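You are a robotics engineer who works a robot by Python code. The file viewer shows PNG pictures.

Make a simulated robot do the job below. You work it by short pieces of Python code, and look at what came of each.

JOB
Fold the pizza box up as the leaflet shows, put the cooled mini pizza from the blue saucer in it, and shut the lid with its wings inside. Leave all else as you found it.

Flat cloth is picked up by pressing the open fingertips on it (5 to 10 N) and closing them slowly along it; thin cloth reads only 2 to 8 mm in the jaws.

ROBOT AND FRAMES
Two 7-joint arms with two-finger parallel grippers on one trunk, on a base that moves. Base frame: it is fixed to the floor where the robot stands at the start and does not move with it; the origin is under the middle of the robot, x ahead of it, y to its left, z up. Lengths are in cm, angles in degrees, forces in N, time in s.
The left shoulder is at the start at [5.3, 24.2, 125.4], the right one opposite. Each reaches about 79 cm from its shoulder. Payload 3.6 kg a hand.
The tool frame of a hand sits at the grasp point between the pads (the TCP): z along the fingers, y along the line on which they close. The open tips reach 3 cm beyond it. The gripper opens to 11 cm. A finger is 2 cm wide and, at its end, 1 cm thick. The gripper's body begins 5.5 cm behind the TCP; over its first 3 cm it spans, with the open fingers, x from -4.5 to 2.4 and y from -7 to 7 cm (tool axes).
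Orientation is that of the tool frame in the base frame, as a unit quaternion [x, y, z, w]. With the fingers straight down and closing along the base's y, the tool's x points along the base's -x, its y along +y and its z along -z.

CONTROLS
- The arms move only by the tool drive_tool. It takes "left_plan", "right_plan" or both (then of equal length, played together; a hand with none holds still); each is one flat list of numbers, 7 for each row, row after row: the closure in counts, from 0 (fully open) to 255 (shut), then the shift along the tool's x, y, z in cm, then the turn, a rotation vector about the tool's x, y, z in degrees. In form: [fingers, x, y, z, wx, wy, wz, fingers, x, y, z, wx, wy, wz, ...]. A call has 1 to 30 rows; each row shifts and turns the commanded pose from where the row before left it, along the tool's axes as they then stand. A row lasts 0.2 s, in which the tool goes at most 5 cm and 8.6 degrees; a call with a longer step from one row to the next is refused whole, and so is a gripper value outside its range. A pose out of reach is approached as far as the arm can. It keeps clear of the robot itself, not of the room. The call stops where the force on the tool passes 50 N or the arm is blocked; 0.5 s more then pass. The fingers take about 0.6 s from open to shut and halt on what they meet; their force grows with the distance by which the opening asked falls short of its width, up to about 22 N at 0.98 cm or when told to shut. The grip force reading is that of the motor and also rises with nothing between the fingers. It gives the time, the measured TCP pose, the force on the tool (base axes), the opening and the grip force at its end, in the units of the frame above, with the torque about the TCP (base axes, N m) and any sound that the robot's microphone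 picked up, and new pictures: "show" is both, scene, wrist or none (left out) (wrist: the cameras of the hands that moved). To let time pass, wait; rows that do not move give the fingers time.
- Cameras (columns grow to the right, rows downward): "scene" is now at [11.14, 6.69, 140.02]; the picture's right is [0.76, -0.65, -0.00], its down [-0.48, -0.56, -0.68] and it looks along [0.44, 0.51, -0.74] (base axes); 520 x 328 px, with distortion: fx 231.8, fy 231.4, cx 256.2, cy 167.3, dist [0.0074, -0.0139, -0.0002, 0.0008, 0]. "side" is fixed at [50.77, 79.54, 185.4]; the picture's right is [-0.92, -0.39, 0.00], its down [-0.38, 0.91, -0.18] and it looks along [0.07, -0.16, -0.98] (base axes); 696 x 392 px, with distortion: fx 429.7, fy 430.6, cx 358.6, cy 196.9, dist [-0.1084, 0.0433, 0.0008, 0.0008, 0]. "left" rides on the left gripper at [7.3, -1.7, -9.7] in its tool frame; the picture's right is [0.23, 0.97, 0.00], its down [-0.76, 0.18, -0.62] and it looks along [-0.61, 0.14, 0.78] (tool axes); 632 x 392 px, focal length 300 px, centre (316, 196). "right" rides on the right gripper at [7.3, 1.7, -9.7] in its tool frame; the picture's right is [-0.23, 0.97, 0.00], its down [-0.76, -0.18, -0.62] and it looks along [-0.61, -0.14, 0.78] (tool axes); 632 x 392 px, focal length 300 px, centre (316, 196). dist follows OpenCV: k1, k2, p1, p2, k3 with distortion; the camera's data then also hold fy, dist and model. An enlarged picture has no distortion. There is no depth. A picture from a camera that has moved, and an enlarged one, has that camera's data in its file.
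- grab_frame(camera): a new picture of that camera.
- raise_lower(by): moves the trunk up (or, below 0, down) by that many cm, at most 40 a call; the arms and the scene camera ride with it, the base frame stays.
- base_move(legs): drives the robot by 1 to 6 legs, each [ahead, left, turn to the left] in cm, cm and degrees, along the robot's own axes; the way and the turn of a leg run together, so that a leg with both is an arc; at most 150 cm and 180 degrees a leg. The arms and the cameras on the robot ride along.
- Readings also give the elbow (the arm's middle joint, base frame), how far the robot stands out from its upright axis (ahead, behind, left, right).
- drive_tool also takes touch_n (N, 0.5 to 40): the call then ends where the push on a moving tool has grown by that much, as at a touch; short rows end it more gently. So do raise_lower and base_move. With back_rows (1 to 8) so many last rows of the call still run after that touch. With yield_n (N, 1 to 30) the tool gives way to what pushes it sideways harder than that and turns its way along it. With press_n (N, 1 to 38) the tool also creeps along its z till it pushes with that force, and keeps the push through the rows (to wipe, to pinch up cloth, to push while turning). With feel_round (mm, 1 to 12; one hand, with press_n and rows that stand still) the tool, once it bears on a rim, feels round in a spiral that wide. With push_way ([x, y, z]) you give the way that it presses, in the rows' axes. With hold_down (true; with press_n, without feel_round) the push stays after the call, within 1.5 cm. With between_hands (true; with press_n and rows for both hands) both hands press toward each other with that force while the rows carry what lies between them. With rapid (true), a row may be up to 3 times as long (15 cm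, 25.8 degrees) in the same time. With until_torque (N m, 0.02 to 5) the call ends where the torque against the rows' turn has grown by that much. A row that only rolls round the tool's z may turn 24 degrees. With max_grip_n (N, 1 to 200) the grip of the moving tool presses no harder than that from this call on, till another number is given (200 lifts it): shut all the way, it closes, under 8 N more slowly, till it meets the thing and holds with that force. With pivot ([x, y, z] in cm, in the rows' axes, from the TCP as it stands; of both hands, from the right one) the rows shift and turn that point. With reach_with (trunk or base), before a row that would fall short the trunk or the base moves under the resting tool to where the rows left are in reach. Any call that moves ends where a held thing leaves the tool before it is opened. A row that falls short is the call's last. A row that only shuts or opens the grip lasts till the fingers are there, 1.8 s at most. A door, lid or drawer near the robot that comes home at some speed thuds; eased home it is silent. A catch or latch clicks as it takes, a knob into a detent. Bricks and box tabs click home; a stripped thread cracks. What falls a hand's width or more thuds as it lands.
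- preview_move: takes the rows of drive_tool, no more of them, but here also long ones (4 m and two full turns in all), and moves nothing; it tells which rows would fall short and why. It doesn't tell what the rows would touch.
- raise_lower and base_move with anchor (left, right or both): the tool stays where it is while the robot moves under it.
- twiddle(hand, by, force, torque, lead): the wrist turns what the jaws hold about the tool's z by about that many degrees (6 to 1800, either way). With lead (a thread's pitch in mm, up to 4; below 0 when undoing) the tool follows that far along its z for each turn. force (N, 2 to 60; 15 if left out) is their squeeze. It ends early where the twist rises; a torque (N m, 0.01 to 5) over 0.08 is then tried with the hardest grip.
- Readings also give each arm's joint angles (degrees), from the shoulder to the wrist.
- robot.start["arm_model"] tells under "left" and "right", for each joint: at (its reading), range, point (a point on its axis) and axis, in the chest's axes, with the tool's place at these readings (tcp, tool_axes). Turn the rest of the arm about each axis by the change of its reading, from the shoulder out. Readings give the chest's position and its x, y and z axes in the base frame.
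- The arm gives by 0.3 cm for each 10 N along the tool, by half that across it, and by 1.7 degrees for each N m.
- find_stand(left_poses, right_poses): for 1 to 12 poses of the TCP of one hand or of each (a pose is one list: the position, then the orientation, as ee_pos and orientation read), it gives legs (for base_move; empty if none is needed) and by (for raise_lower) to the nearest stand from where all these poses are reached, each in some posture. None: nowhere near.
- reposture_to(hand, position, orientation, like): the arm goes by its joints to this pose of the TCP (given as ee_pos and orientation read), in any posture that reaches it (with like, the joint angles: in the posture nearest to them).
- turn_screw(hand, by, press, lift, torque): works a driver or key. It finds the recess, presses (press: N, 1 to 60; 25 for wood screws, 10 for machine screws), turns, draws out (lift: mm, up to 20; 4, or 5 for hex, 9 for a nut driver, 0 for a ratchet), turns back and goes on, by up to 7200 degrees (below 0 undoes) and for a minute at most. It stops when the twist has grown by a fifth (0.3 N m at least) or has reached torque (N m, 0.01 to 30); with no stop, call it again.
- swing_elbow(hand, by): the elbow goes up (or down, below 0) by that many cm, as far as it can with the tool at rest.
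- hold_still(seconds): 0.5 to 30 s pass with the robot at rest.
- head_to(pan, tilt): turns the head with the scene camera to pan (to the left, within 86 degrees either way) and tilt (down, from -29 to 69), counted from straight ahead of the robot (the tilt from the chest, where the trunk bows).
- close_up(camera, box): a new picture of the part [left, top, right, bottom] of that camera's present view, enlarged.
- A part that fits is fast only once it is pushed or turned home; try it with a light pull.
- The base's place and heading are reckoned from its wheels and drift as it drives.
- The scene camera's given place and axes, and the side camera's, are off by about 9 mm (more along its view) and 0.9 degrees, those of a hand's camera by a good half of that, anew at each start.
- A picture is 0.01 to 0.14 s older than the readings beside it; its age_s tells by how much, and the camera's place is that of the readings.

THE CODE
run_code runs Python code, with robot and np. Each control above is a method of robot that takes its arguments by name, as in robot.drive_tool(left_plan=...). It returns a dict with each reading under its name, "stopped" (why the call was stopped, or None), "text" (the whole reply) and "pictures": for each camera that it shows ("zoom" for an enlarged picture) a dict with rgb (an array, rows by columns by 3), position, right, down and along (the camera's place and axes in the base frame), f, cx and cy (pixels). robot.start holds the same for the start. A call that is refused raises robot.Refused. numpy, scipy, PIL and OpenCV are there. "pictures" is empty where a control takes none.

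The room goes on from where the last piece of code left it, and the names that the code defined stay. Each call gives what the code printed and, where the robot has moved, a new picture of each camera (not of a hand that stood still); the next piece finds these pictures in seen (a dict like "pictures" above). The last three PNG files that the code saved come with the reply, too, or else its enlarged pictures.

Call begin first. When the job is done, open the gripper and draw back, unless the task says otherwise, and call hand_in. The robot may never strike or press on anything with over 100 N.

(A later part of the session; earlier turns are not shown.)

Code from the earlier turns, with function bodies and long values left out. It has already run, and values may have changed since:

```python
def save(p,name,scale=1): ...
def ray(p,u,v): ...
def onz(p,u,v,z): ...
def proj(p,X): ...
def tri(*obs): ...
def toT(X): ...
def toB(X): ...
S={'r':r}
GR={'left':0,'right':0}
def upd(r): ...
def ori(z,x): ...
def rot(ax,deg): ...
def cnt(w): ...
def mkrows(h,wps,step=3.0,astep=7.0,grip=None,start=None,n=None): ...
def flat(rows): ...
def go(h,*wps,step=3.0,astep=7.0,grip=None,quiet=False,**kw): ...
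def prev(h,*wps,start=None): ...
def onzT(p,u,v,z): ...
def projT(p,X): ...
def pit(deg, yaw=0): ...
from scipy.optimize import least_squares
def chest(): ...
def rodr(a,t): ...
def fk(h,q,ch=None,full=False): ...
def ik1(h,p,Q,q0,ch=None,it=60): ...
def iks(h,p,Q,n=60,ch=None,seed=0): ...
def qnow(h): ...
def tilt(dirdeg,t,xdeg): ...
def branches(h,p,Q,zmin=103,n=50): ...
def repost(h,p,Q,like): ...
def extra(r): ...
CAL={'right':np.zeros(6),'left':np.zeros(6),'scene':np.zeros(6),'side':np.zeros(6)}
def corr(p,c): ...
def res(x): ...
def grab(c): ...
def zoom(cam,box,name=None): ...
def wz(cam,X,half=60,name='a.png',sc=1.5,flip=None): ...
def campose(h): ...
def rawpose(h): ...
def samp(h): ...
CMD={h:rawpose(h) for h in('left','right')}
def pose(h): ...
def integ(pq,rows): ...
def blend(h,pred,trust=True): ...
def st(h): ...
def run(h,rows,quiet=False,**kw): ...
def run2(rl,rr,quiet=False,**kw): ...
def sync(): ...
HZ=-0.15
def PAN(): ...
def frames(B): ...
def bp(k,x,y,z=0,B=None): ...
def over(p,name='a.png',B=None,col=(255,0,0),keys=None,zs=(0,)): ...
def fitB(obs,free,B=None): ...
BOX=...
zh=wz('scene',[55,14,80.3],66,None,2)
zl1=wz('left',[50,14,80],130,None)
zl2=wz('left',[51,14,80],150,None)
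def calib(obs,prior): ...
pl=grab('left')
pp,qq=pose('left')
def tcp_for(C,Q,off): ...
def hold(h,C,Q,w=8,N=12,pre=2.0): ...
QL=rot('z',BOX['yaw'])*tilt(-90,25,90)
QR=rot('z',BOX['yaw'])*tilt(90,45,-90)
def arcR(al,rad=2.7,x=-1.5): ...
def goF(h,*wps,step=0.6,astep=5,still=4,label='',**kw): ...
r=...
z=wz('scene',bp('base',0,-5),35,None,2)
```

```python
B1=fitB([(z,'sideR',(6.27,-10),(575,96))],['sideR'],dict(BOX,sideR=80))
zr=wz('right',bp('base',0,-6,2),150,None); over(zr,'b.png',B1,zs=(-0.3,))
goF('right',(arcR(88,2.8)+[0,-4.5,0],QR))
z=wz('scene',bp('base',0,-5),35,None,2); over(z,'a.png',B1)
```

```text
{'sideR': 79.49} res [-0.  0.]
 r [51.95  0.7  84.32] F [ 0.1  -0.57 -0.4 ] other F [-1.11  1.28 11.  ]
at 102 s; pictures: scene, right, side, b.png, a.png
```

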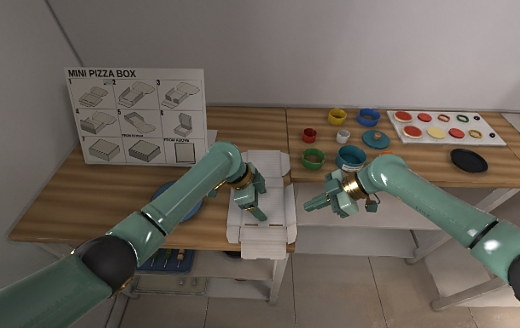

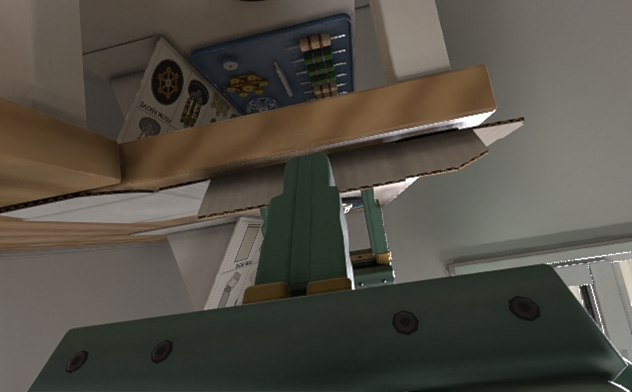

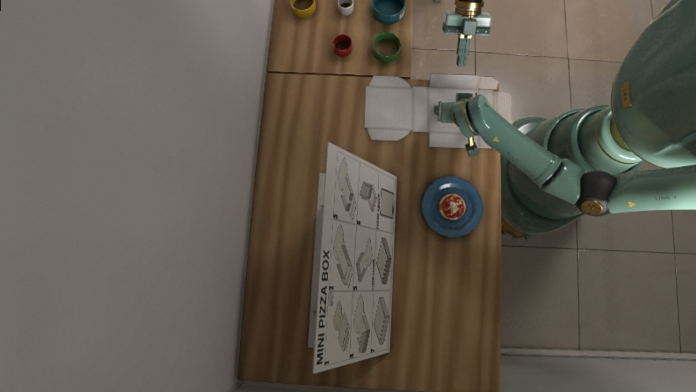

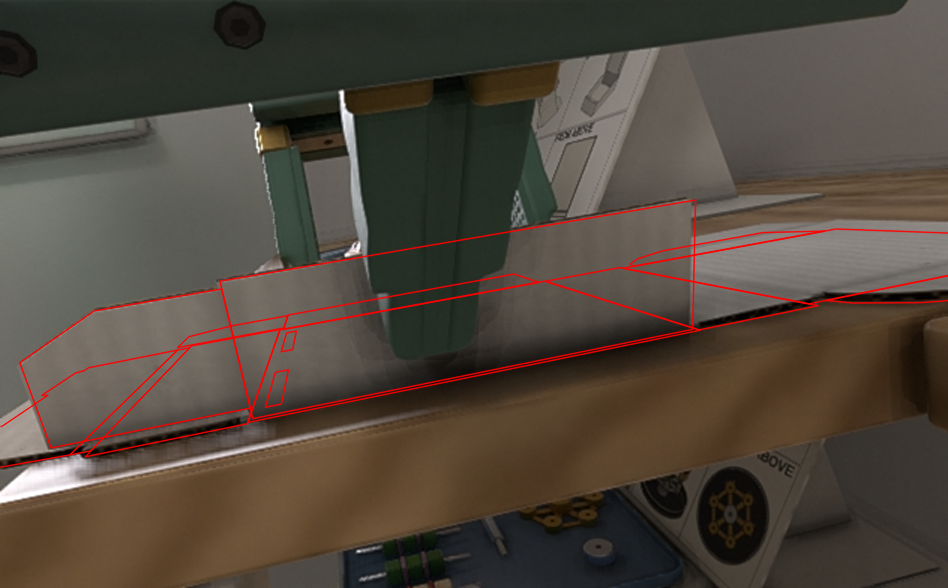

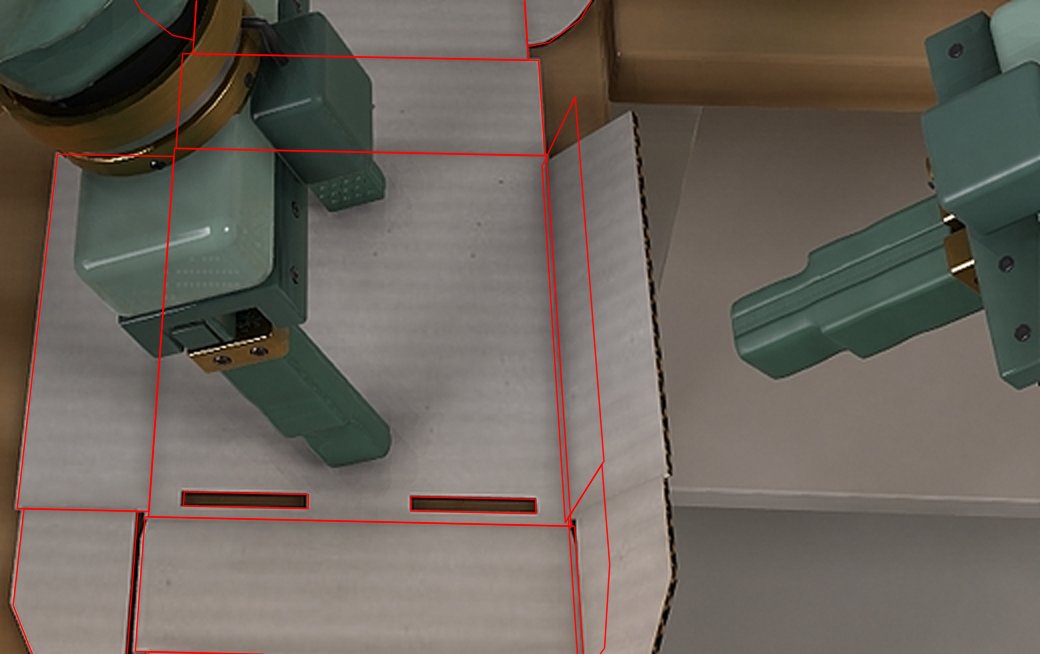

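```python
B1=fitB([(z,'sideR',(6.27,-10),(632,112)),(z,'sideR',(-6.43,-10),(666,477))],['sideR'],dict(BOX,sideR=50))
def arcR(al,rad=2.9,x=-1.0):
    a=np.radians(al); return tcp_for(bp('base',x,-6.15-rad*np.cos(a),HZ+rad*np.sin(a)),QR,[-1,0,3])
goF('right',(arcR(45),QR),(arcR(70),QR),(arcR(90),QR),label=90)
goF('right',(arcR(105),QR),label=105)
goF('right',(arcR(120),QR),label=120)
z1_=wz('scene',bp('base',0,-5),35,None,2); over(z1_,'a.png',dict(BOX,sideR=118))
goF('right',(arcR(100),QR),(arcR(80),QR),(arcR(80)+[0,-3,0],QR))
z=wz('scene',bp('base',0,-5),35,None,2); over(z,'b.png',dict(BOX,sideR=85))
```

```text
{'sideR': 48.7} res [-1.  1.  1. -1.]
90 r [52.54  5.19 84.48] F [-0.65 -3.93 -1.2 ] other F [-0.15  2.41 11.  ] 
105 r [52.54  5.83 84.33] F [-0.56 -3.96  0.4 ] other F [-0.11  1.11 11.6 ] 
120 r [52.66  6.73 84.19] F [-1.25 -3.27  4.4 ] other F [ 0.62  2.44 11.2 ] 
 r [52.43  1.78 84.35] F [ 0.7 -0.7 -0.4] other F [-0.17  1.24 11.3 ]
at 110 s; pictures: scene, right, side, a.png, b.png
```

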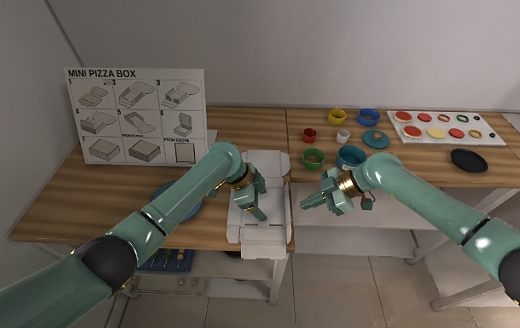

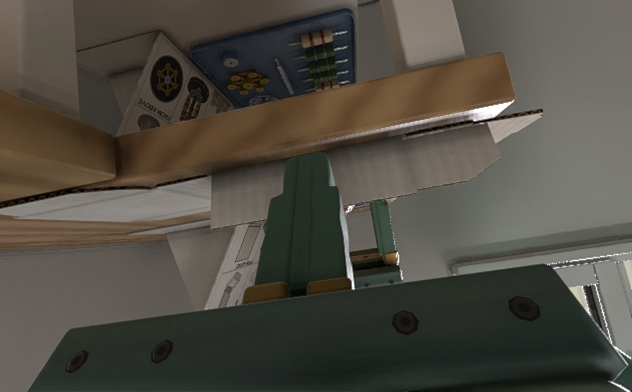

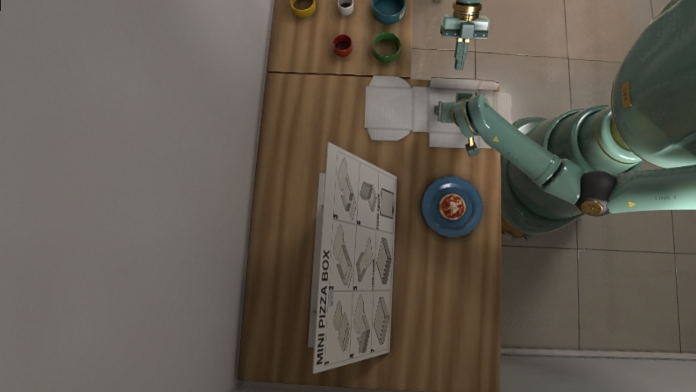

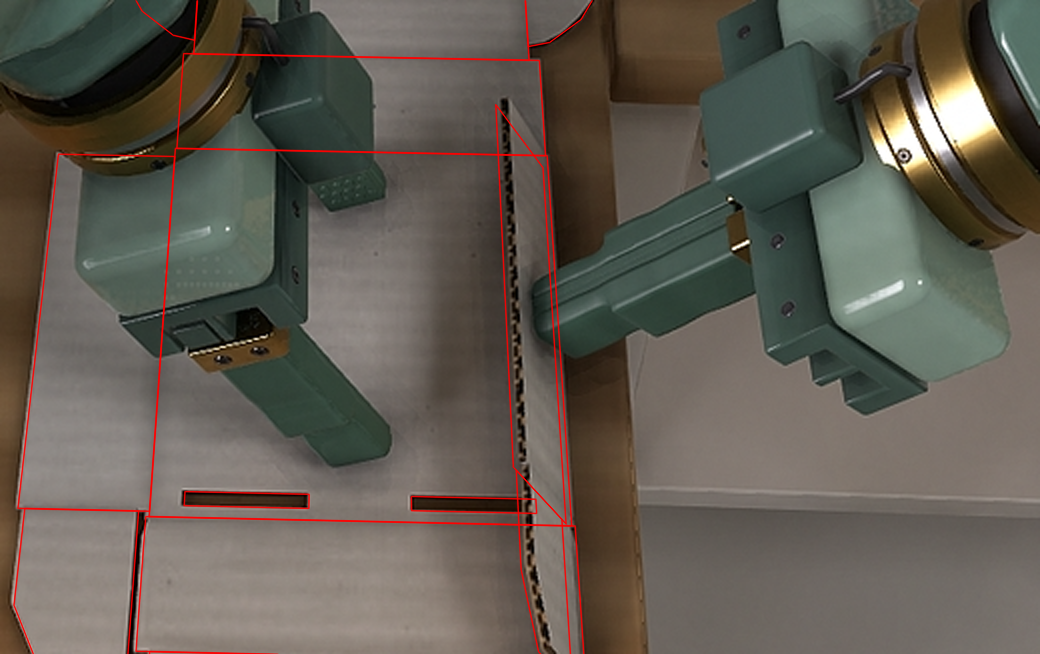

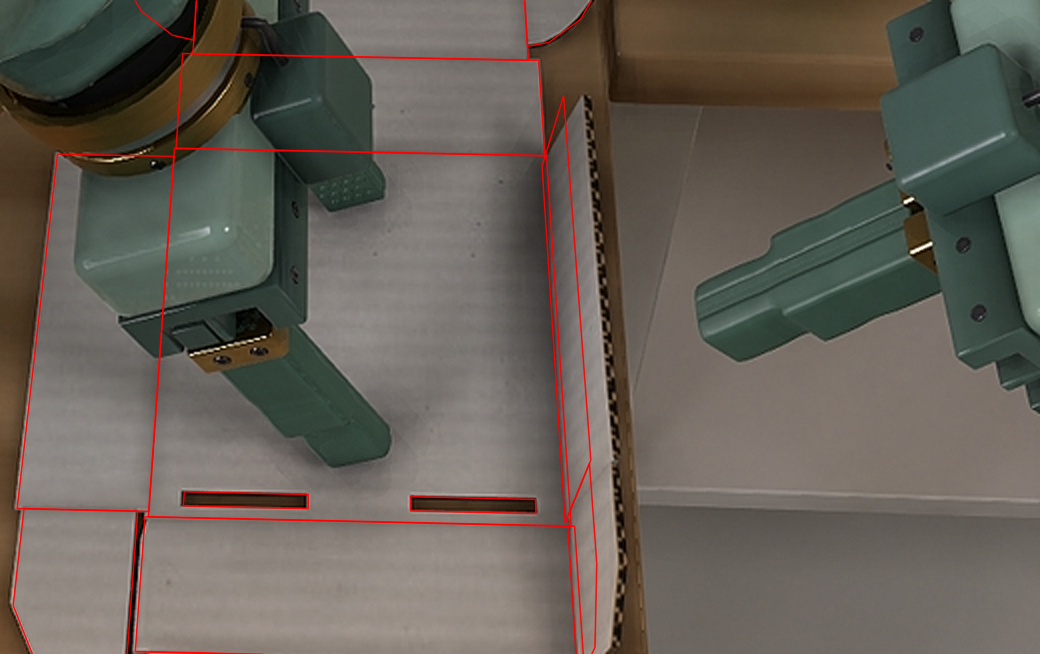

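```python
B1=fitB([(z1_,'sideR',(6.27,-10),(501,100))],['sideR'],dict(BOX,sideR=110))
B1=fitB([(z,'sideR',(6.27,-10),(583,96))],['sideR'],dict(BOX,sideR=80))
QR=rot('z',BOX['yaw'])*tilt(90,30,-90)
go('right',(arcR(80)+[0,-2,0],QR),quiet=True)
goF('right',(arcR(80),QR),(arcR(100),QR),(arcR(120),QR),label=120)
goF('right',(arcR(135),QR),label=135)
z1_=wz('scene',bp('base',0,-5),35,None,2); over(z1_,'a.png',dict(BOX,sideR=133))
goF('right',(arcR(115),QR),(arcR(90),QR),(arcR(85)+[0,-3,0],QR))
z=wz('scene',bp('base',-2,-5),38,None,2); over(z,'b.png',dict(BOX,sideR=90))
```

```text
{'sideR': 114.74} res [1. 2.]
{'sideR': 75.54} res [-0.  1.]
120 r [52.68  7.06 84.99] F [ 1.09 -3.31  1.6 ] other F [-0.48  2.11 11.5 ] 
135 r [52.47  7.77 84.5 ] F [-1.49 -2.21  4.2 ] other F [ 1.13  1.82 10.5 ] 
 r [52.29  2.5  85.2 ] F [ 0.4   0.49 -0.2 ] other F [ 0.07  1.58 12.5 ]
at 118 s; pictures: scene, right, side, a.png, b.png
```

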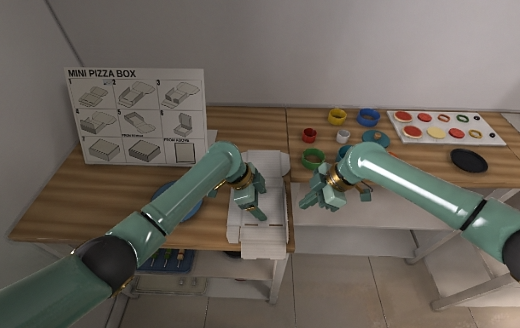

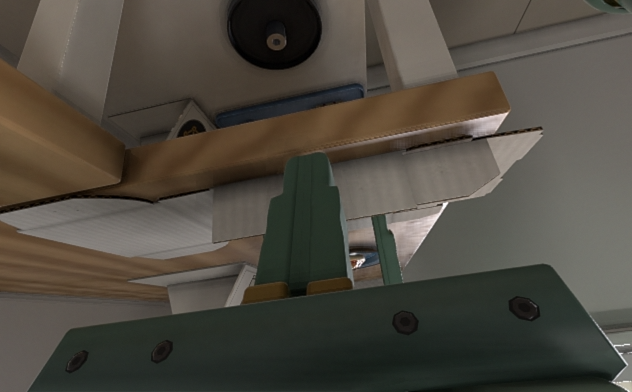

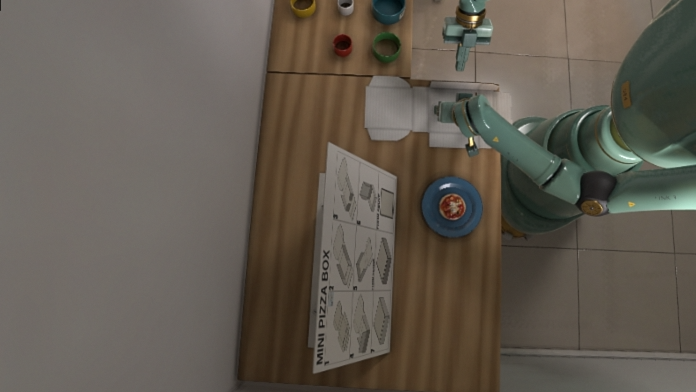

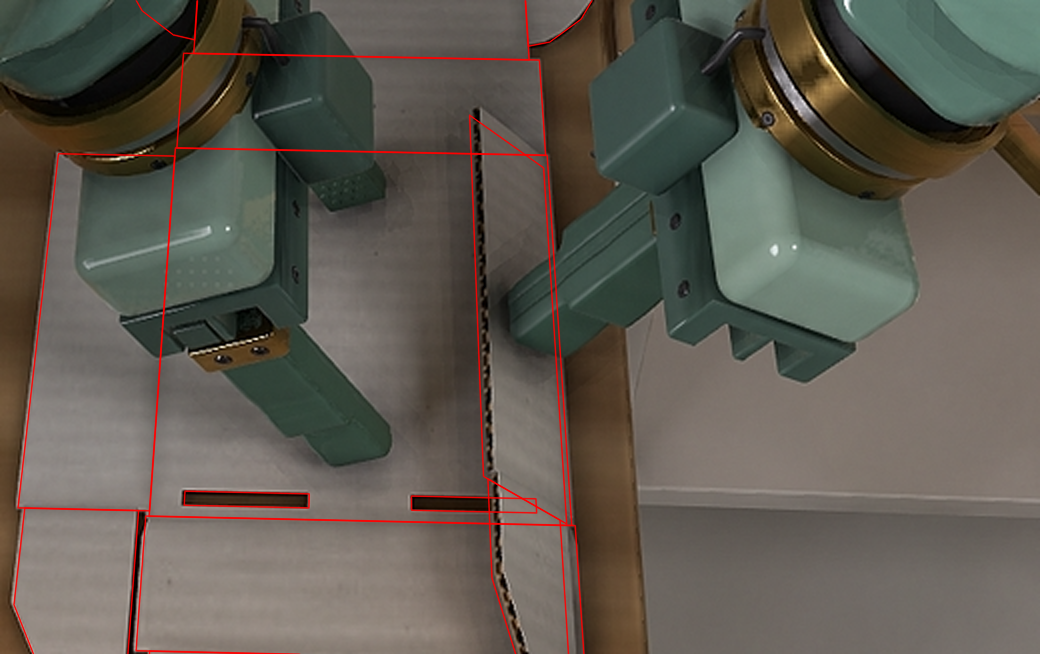

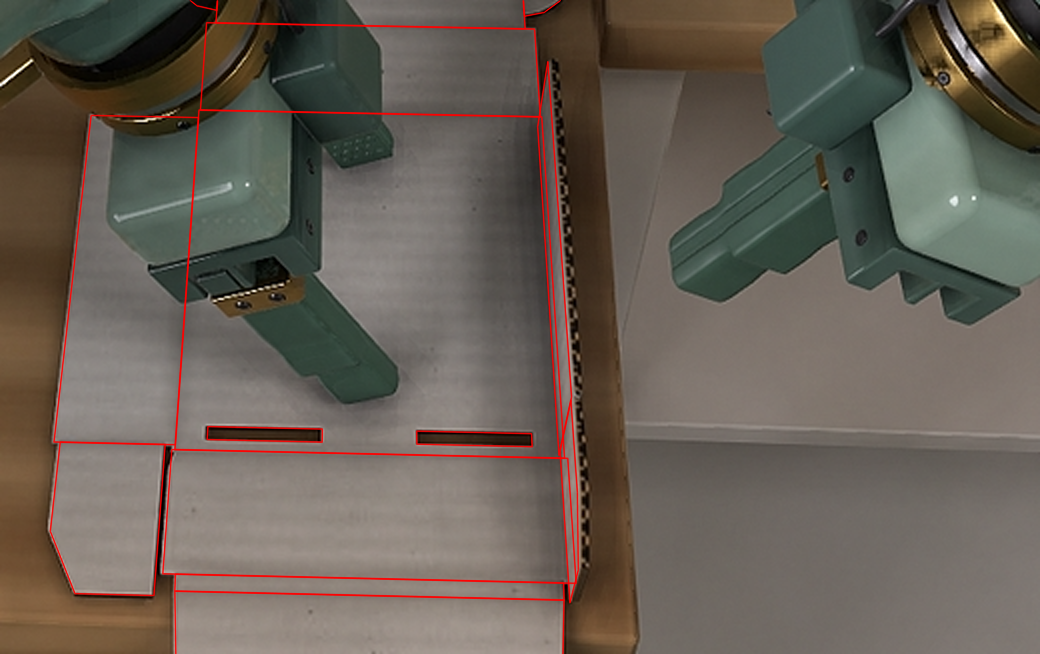

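```python
HZ=0.0
fitB([(z1_,'sideR',(6.27,-10),(473,109))],['sideR'],dict(BOX,sideR=130))
B1=fitB([(z,'sideR',(6.27,-10),(549,61))],['sideR'],dict(BOX,sideR=90))
BOX=B1
zr=wz('right',bp('base',-1,-6,2),120,None); over(zr,'a.png',zs=(-0.3,),keys=['sideR','earR','base','front'])
zq=wz('side',bp('base',-3,-5,2),35,None,1.5); over(zq,'b.png')
```

```text
{'sideR': 132.77} res [0. 1.]
{'sideR': 91.59} res [ 0. -3.]
at 118 s; pictures: a.png, b.png
```

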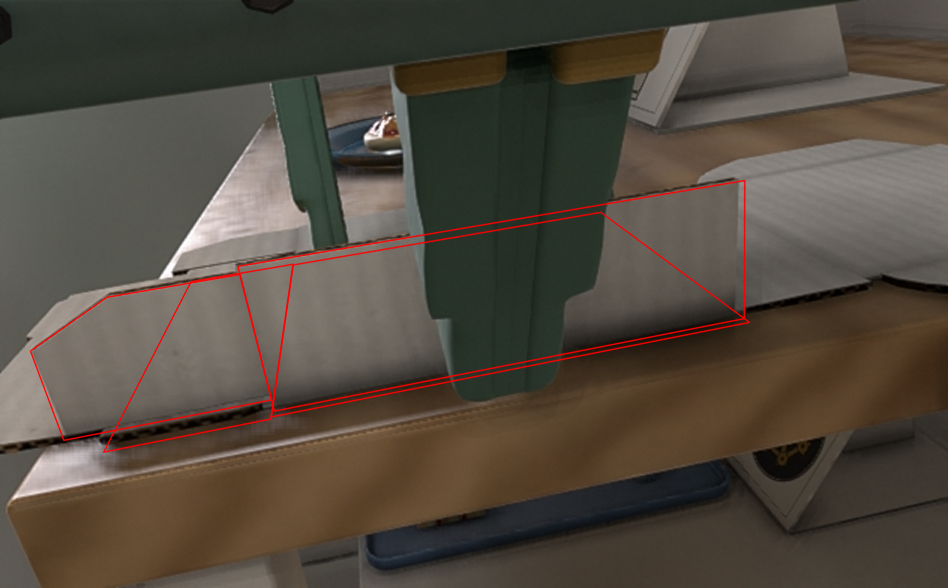

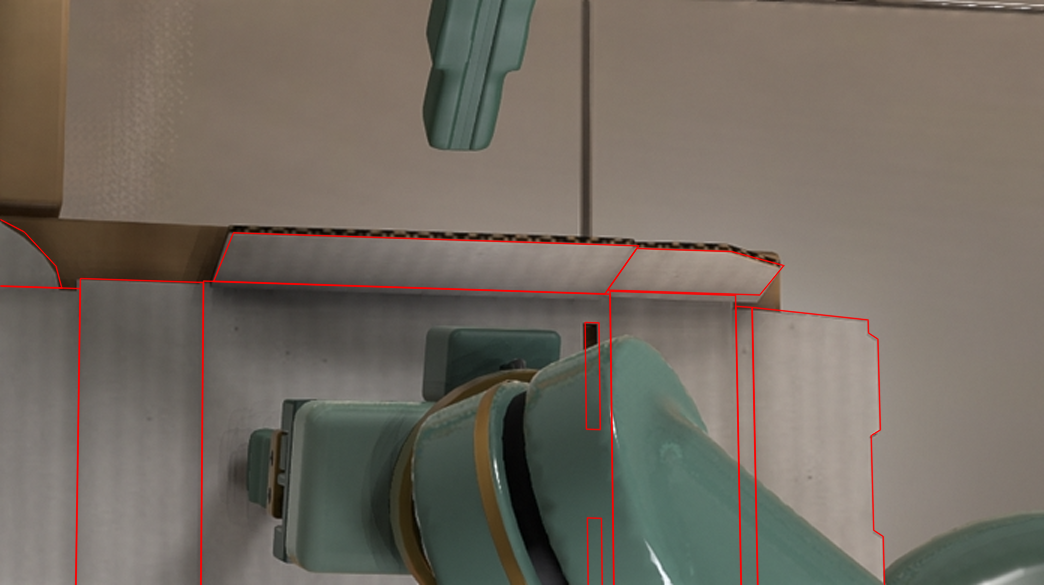

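```python
def lift(h,dz=3,quiet=True):
    p,q=pose(h); return go(h,(p+[0,0,dz],q),step=1.0,quiet=quiet)
lift('left',6)
QV=rot('z',BOX['yaw'])*tilt(0,0,90)
go('left',(bp('base',-0.5,12.0,9),QV,255))
QRh=rot('z',BOX['yaw'])*tilt(90,25,-90)
p,q=pose('right'); go('right',(p+[0,-1,6],QRh,cnt(8)),(tcp_for(bp('base',0,-1.0,6),QRh,[1,0,3]),QRh))
hold('right',bp('base',0,-1.0),QRh,N=14)
go('left',(bp('base',-0.5,11.8,3.5),QV))
go('left',(bp('base',-0.5,11.8,2),QV),step=0.15,touch_n=2)
z=wz('left',bp('base',0,10),80,None); over(z,'a.png')
```

```text
l t=121.1 p=[52.79 26.52 89.18] cmd=[52.8  26.4  89.29] z=[ 0.  0. -1.] x=[-0.01  1.    0.  ] F=[-0.61 -0.19  0.1 ] w=0.0 gf=17.1 
r t=123.0 p=[53.4  12.72 89.16] cmd=[53.45 12.93 89.39] z=[-0.    0.42 -0.91] x=[ 0.01 -0.91 -0.42] F=[-1.56 -0.15  0.6 ] w=7.99 gf=0.1 
   >> stopped in row 6 (right hand): the force on the tool changed by as much as was asked; the commanded pose now lies on the row's line, as far along as the tool got
r t=127.5 p=[53.48 12.91 83.32] cmd=[53.49 12.95 83.04] z=[-0.01  0.43 -0.9 ] x=[ 0.01 -0.9  -0.43] F=[-0.36 -1.79 13.9 ] w=8.02 gf=0.4 
l t=128.4 p=[52.66 26.08 83.88] cmd=[52.77 26.13 83.84] z=[ 0.    0.01 -1.  ] x=[-0.01  1.    0.01] F=[ 0.04 -0.45  0.1 ] w=0.0 gf=16.8 
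   >> stopped in row 8 (left hand): the force on the tool changed by as much as was asked; the commanded pose now lies on the row's line, as far along as the tool got
l t=130.4 p=[52.63 26.25 83.02] cmd=[52.63 26.25 83.02] z=[ 0.  0. -1.] x=[-0.01  1.    0.  ] F=[ 0.24 -0.2   0.3 ] w=0.0 gf=16.7 STOP
at 130 s; pictures: scene, right, left, side, a.png
```

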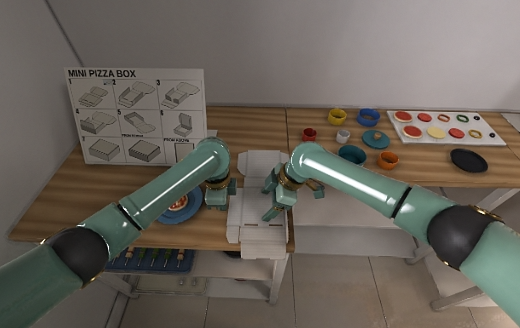

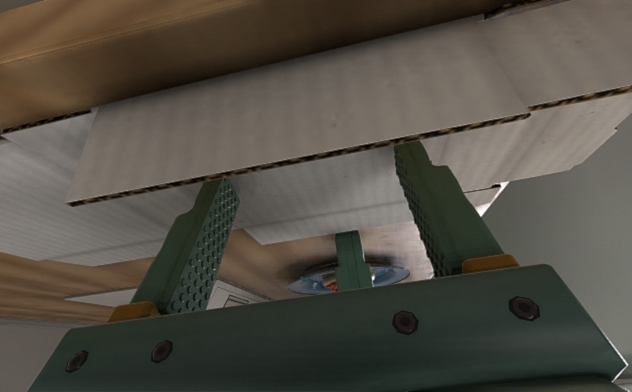

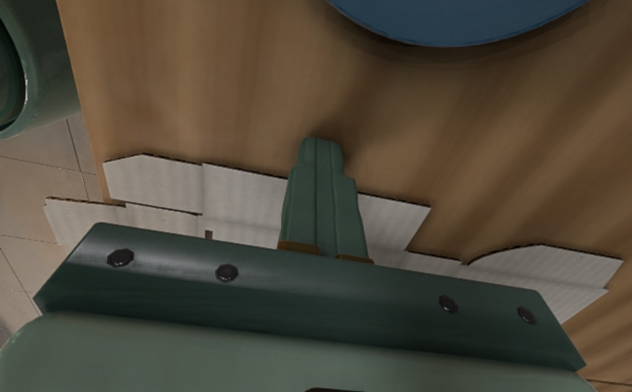

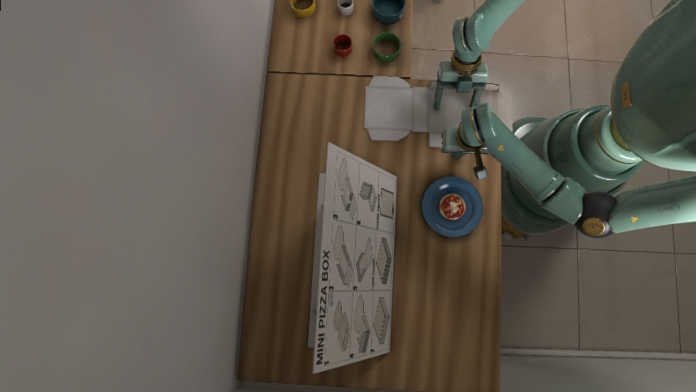

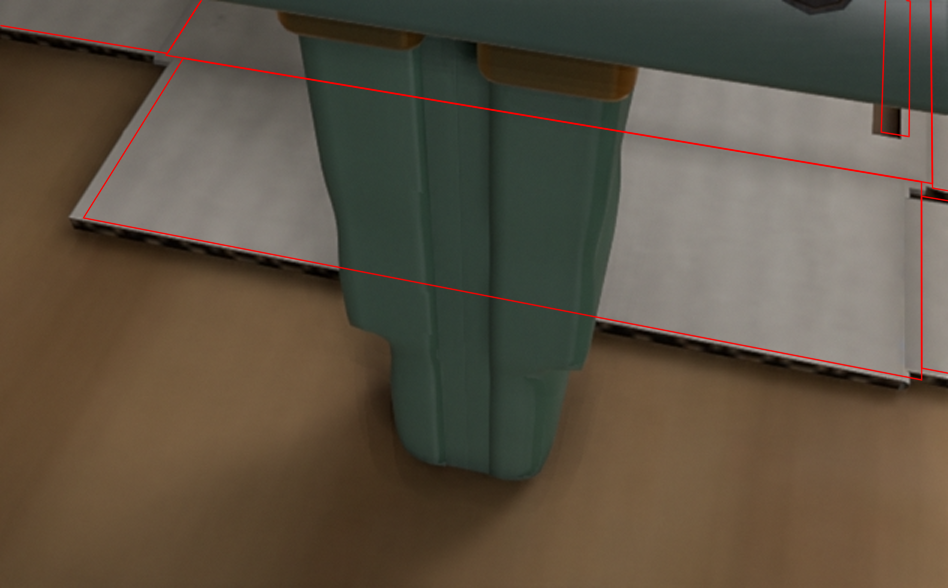

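```python
p,q=pose('left'); inw=rot('z',BOX['yaw']).apply([0,-1,0])
go('left',(p+inw*1.6+[0,0,0.02],q),step=0.1,touch_n=3.5)
pw=q.inv().apply(inw).tolist()
run('left',[[255,0,0,0,0,0,0]]*4,press_n=4,push_way=pw)
run('left',[[255,*q.inv().apply([0,0,0.1]),0,0,0]]*6,press_n=4,push_way=pw)
z=wz('left',bp('base',0,10),80,None); over(z,'a.png')
```

```text
>> stopped in row 10 (left hand): the force on the tool changed by as much as was asked; the commanded pose now lies on the row's line, as far along as the tool got
l t=133.0 p=[52.68 25.54 83.02] cmd=[52.68 25.54 83.02] z=[ 0.  0. -1.] x=[-0.01  1.    0.  ] F=[-0.18  0.93 -0.5 ] w=0.0 gf=16.4 STOP
l t=133.9 p=[52.73 25.52 83.05] cmd=[52.71 25.44 83.07] z=[-0.    0.01 -1.  ] x=[-0.01  1.    0.01] F=[ 1.06  3.88 -0.8 ] w=0.0 gf=17.7 
l t=135.5 p=[52.89 25.33 83.66] cmd=[52.89 25.33 83.66] z=[ 0.  0. -1.] x=[-0.01  1.    0.  ] F=[ 0.01  0.32 -0.1 ] w=0.0 gf=16.6
at 136 s; pictures: scene, left, side, a.png
```

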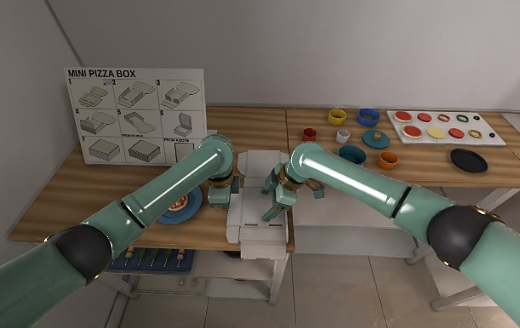

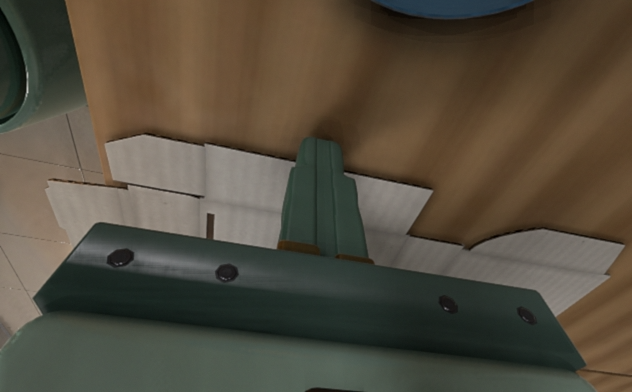

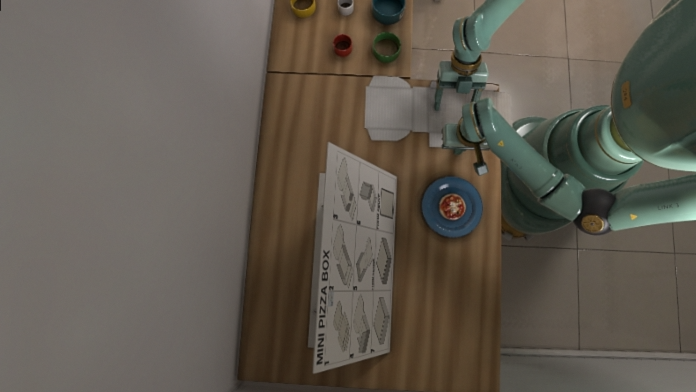

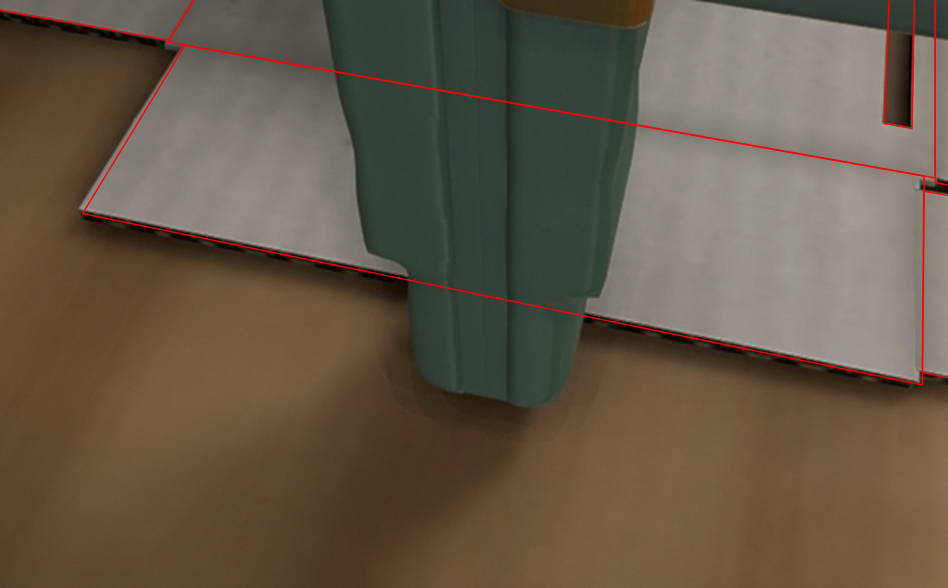

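```python
def meanF(h):
    r=S['r']; return toT(r.get(h+'_mean force',r[h+'_wrist_force']))
def goF(h,*wps,step=0.6,astep=5,still=3,label='',**kw):
    rows=mkrows(h,wps,step,astep); rows+=[[rows[-1][0],0,0,0,0,0,0]]*still
    r=run(h,rows,quiet=True,**kw); o='left' if h=='right' else 'right'
    print(label,h[0],rawpose(h)[0],'cmd',CMD[h][0],'F',meanF(h),'other',meanF(o),'STOP' if r['stopped'] else ''); return r
q=QV
go('left',([52.8,26.0,83.6],q),quiet=True)
go('left',([52.8,26.0,82.5],q),step=0.1,touch_n=2)
p,_=pose('left')
go('left',(p+inw*1.2,q),step=0.1,touch_n=3.5)
pw=q.inv().apply(inw).tolist()
run('left',[[255,0,0,0,0,0,0]]*6,press_n=7,push_way=pw)
def rel(h,d,n=1,still=3,label='',**kw):
    q=pose(h)[1]; rows=[[GR[h],*q.inv().apply(np.array(d,float)/n),0,0,0]]*n+[[GR[h],0,0,0,0,0,0]]*still
    pred=integ(CMD[h],rows); r=run(h,rows,quiet=True,**kw); o='left' if h=='right' else 'right'
    print(label,h[0],rawpose(h)[0],'F',meanF(h),'other',meanF(o),'STOP' if r['stopped'] else ''); return r
rel('left',inw*0.05+[0,0,0.2],1)
zr=wz('right',bp('base',0,10),35,'b.png')
rel('left',inw*0.05+[0,0,0.2],1)
zr=wz('right',bp('base',0,10),35,'c.png')
z=wz('left',bp('base',0,10),80,None); over(z,'a.png')
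```

```text
>> stopped in row 7 (left hand): the force on the tool changed by as much as was asked; the commanded pose now lies on the row's line, as far along as the tool got
l t=138.0 p=[52.75 26.   82.97] cmd=[52.75 26.   82.97] z=[ 0.  0. -1.] x=[-0.01  1.    0.  ] F=[-0.12  0.8   0.3 ] w=0.0 gf=16.6 STOP
   >> stopped in row 8 (left hand): the force on the tool changed by as much as was asked; the commanded pose now lies on the row's line, as far along as the tool got
l t=140.2 p=[52.65 25.57 83.02] cmd=[52.65 25.57 83.02] z=[ 0.    0.01 -1.  ] x=[-0.01  1.    0.01] F=[0.16 0.69 0.4 ] w=0.0 gf=16.8 STOP
l t=141.6 p=[52.69 25.56 82.98] cmd=[52.69 25.37 82.95] z=[ 0.    0.01 -1.  ] x=[-0.02  1.    0.01] F=[-0.19  9.28  1.4 ] w=0.0 gf=16.8 
 l [52.83 25.64 83.06] F [-0.02  8.04 -0.35] other [-0.73 -2.59 13.89] 
 l [52.74 25.43 83.29] F [ 0.1   9.05 -0.98] other [-0.97 -3.71 14.16]
at 143 s; pictures: scene, left, side, b.png, c.png, a.png
```

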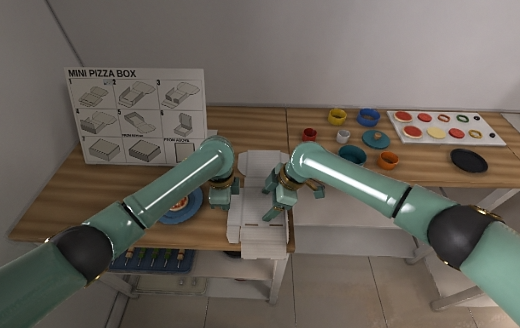

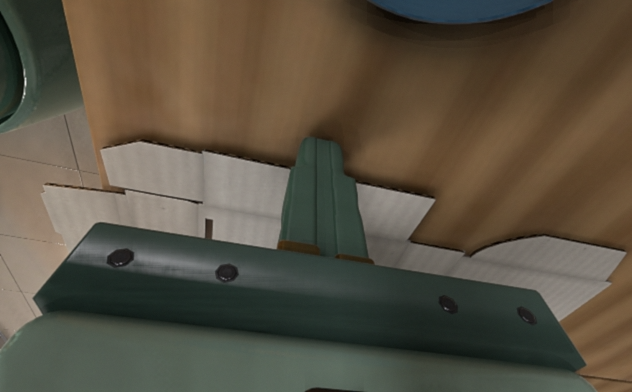

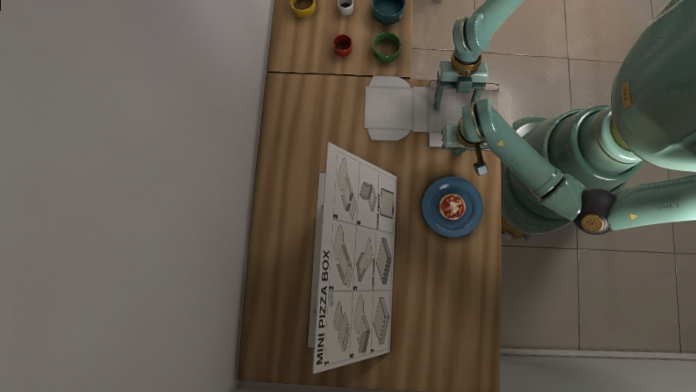

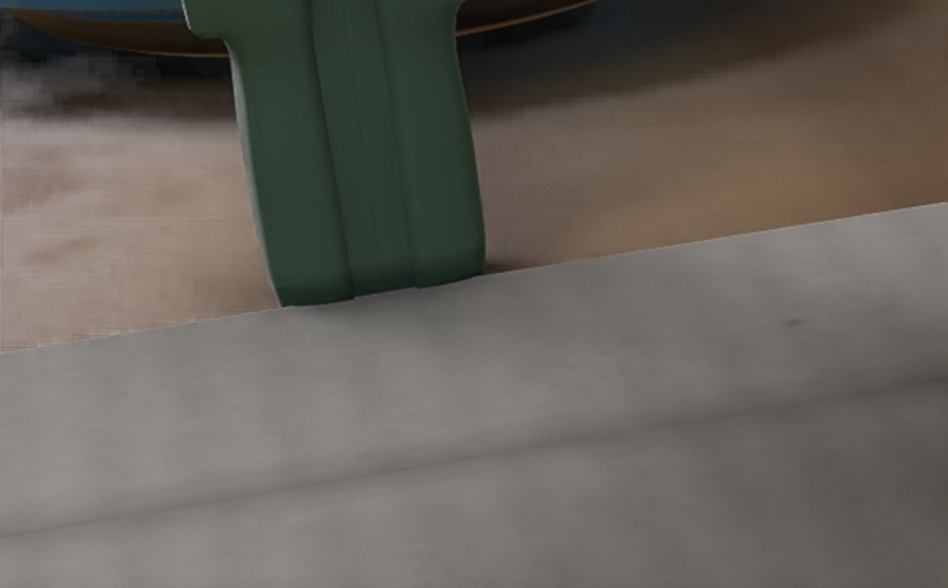

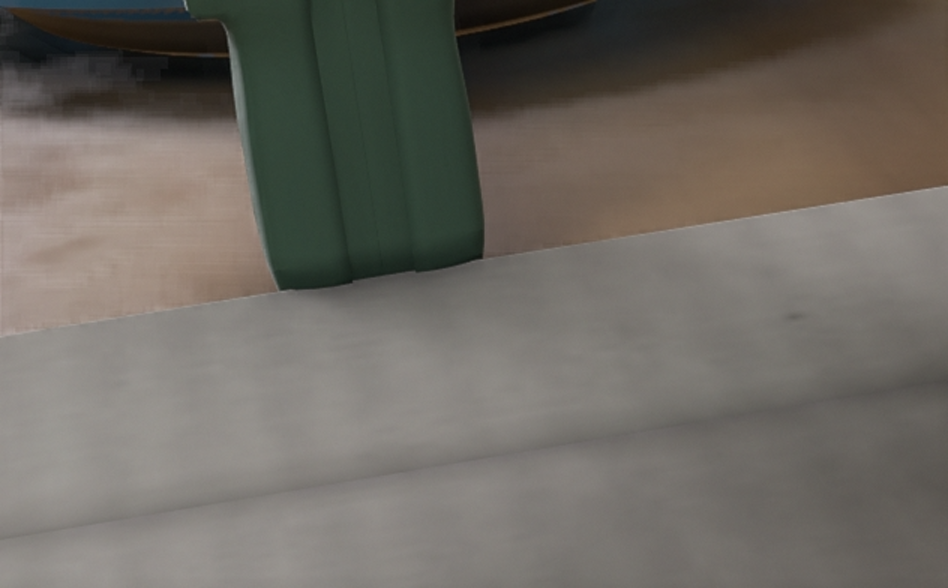

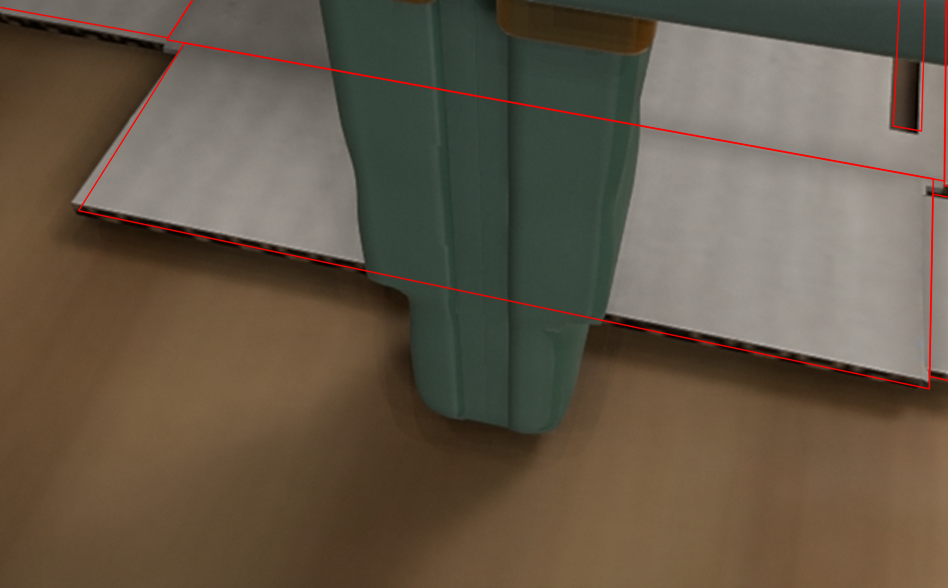

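```python
def edge(al,L=3.85):
    a=np.radians(al); return np.array([L*np.cos(a)+0.3*np.sin(a),L*np.sin(a)-0.3*np.cos(a)])
a0=4
for a1 in (10,17,25,35,45):
    d=edge(a1)-edge(a0); a0=a1
    rel('left',-inw*(d[0]-0.02)+[0,0,d[1]*0.97],2,label=a1)
    if np.linalg.norm(meanF('left'))<1.5: break
z=wz('left',bp('base',0,10),110,None); over(z,'a.png',dict(BOX,sideL=a0))
```

```text
10 l [52.47 24.95 83.92] F [-0.21 -0.1  -0.15] other [-0.32 -2.02 13.77]
at 145 s; pictures: scene, left, side, a.png
```

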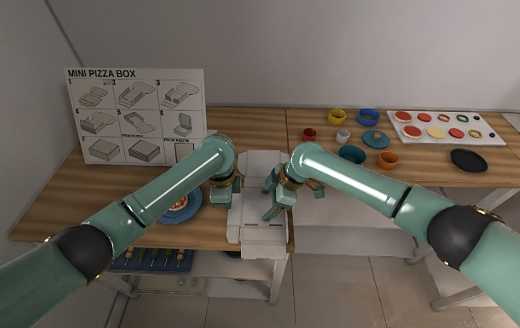

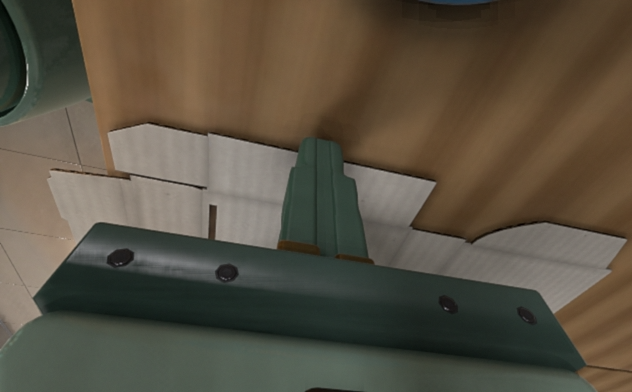

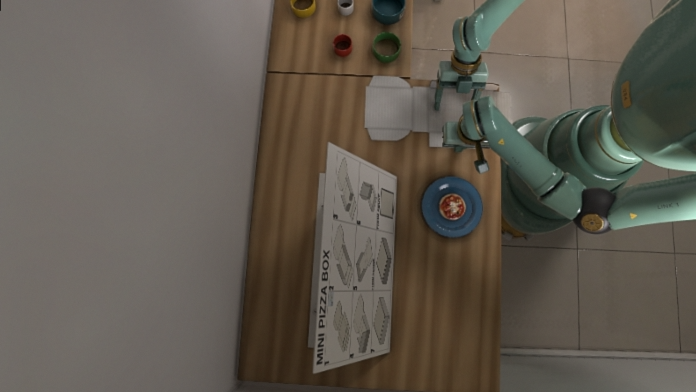

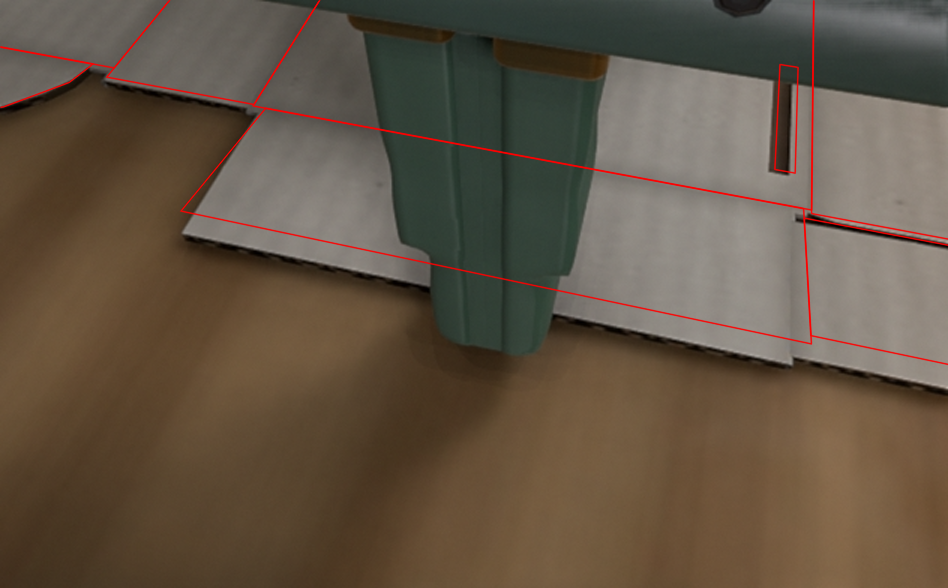

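```python
p,q=pose('left'); go('left',(p+[0,1,7],q),([40,34,92],tilt(0,0,90)),quiet=True)
lift('right',1.5)
hold('right',bp('base',2.0,-0.5),QRh,w=6.5,N=6,pre=-0.8)
p0,Q=pose('right'); dn=Q.inv().apply([0,0,-1]).tolist()
go('right',(p0+[-10.3,0.3,0],Q),step=0.35,press_n=7,push_way=dn)
z=wz('scene',[48,14,80.3],66,'a.png',2)
```

```text
>> stopped in row 5 (right hand): the force on the tool changed by as much as was asked; the commanded pose now lies on the row's line, as far along as the tool got
r t=151.7 p=[55.42 13.51 83.45] cmd=[55.41 13.52 83.33] z=[-0.    0.42 -0.91] x=[ 0.01 -0.91 -0.42] F=[ 0.45 -0.5   5.8 ] w=6.5 gf=0.2 
r t=158.1 p=[45.24 13.82 83.39] cmd=[45.18 13.83 83.25] z=[ 0.    0.42 -0.91] x=[ 0.   -0.91 -0.42] F=[ 2.65 -0.91  6.9 ] w=6.42 gf=0.0
at 158 s; pictures: scene, right, left, side, a.png
```

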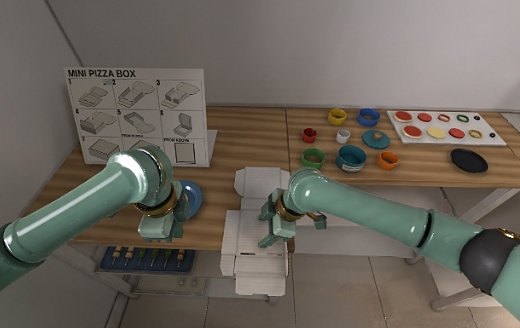

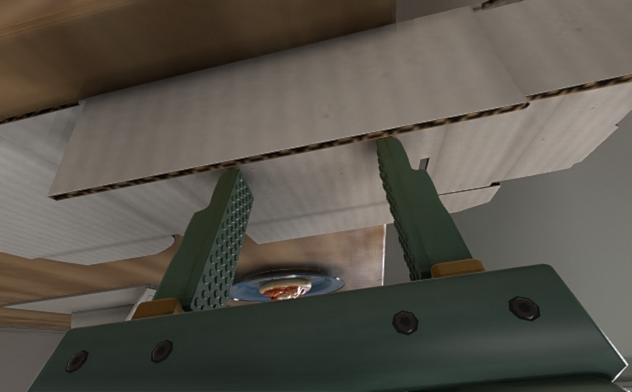

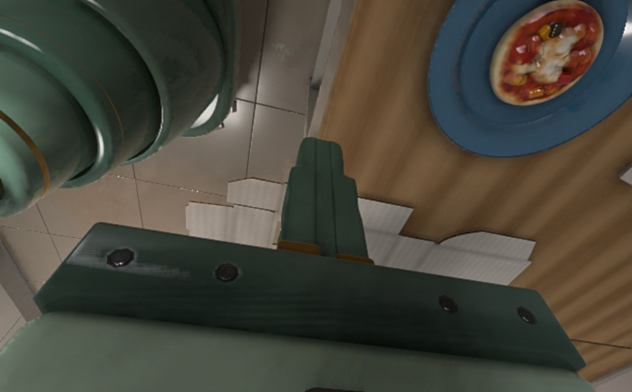

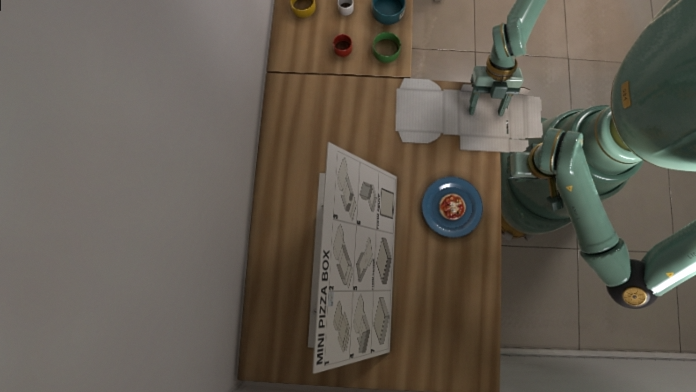

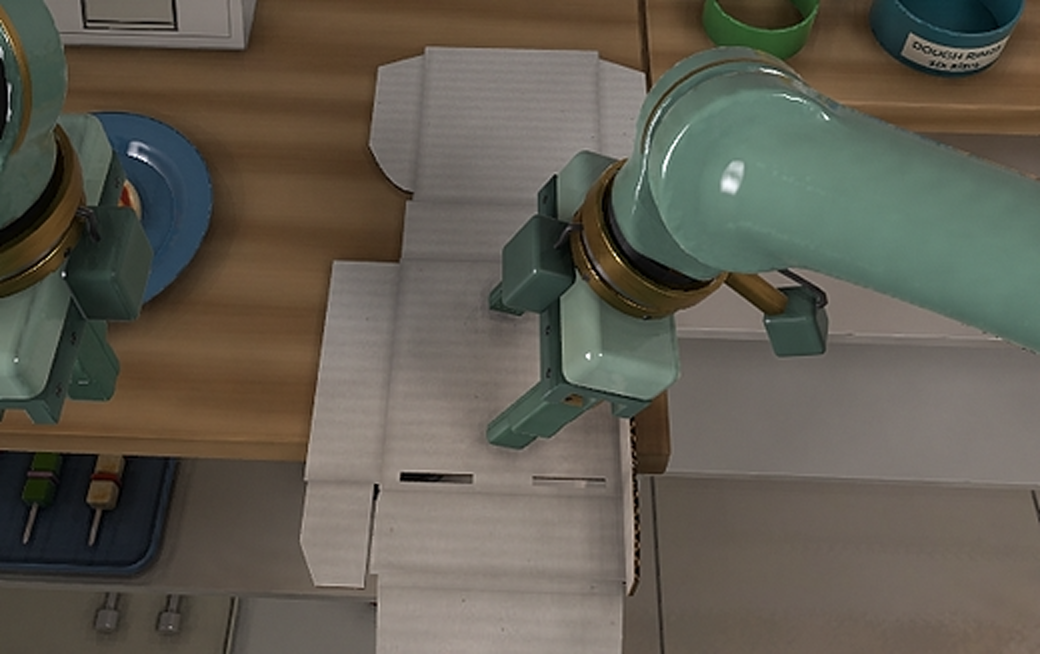

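```python
BOX=fitB([(z,'sideL',(6.27,10),(332,261)),(z,'sideL',(-6.43,10),(304,480)),(z,'lid',(22.8,5.75),(425,47)),(z,'lid',(22.8,-5.75),(597,52)),(z,'base',(-5.78,5.15),(400,472)),(z,'base',(-5.78,-5.15),(605,477))],['u','v','yaw'])
du=43.3-BOX['u']; print(du)
lift('right',1.2)
hold('right',bp('base',2.7,-0.5),QRh,w=5.5,N=6,pre=-0.8)
p0,Q=pose('right')
go('right',(p0+[du*1.1,0,0],Q),step=0.25,press_n=7,push_way=dn)
run('right',[[GR['right'],0,0,0,0,0,0]]*6,press_n=15,push_way=dn,hold_down=True)
z=wz('scene',[47,14,80.3],66,'a.png',2)
```

```text
{'u': 45.55, 'v': 14.88, 'yaw': 0.1} res [ 1. -0.  0.  1. -0. -0. -1. -1.  1. -1. -2.  1.]
-2.25
   >> stopped in row 6 (right hand): the force on the tool changed by as much as was asked; the commanded pose now lies on the row's line, as far along as the tool got
r t=163.7 p=[48.2  13.87 83.43] cmd=[48.19 13.89 83.31] z=[-0.01  0.42 -0.91] x=[ 0.02 -0.91 -0.42] F=[ 0.61 -1.2   5.9 ] w=5.53 gf=0.5 
r t=166.1 p=[45.71 13.98 83.45] cmd=[45.63 13.98 83.29] z=[-0.    0.42 -0.91] x=[ 0.01 -0.91 -0.42] F=[3.81 0.15 7.9 ] w=5.52 gf=0.0 
r t=167.4 p=[45.7  13.96 83.42] cmd=[45.64 13.94 83.14] z=[-0.    0.43 -0.9 ] x=[ 0.02 -0.9  -0.43] F=[ 2.83  0.95 14.2 ] w=5.52 gf=0.1
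at 167 s; pictures: scene, right, side, a.png
```

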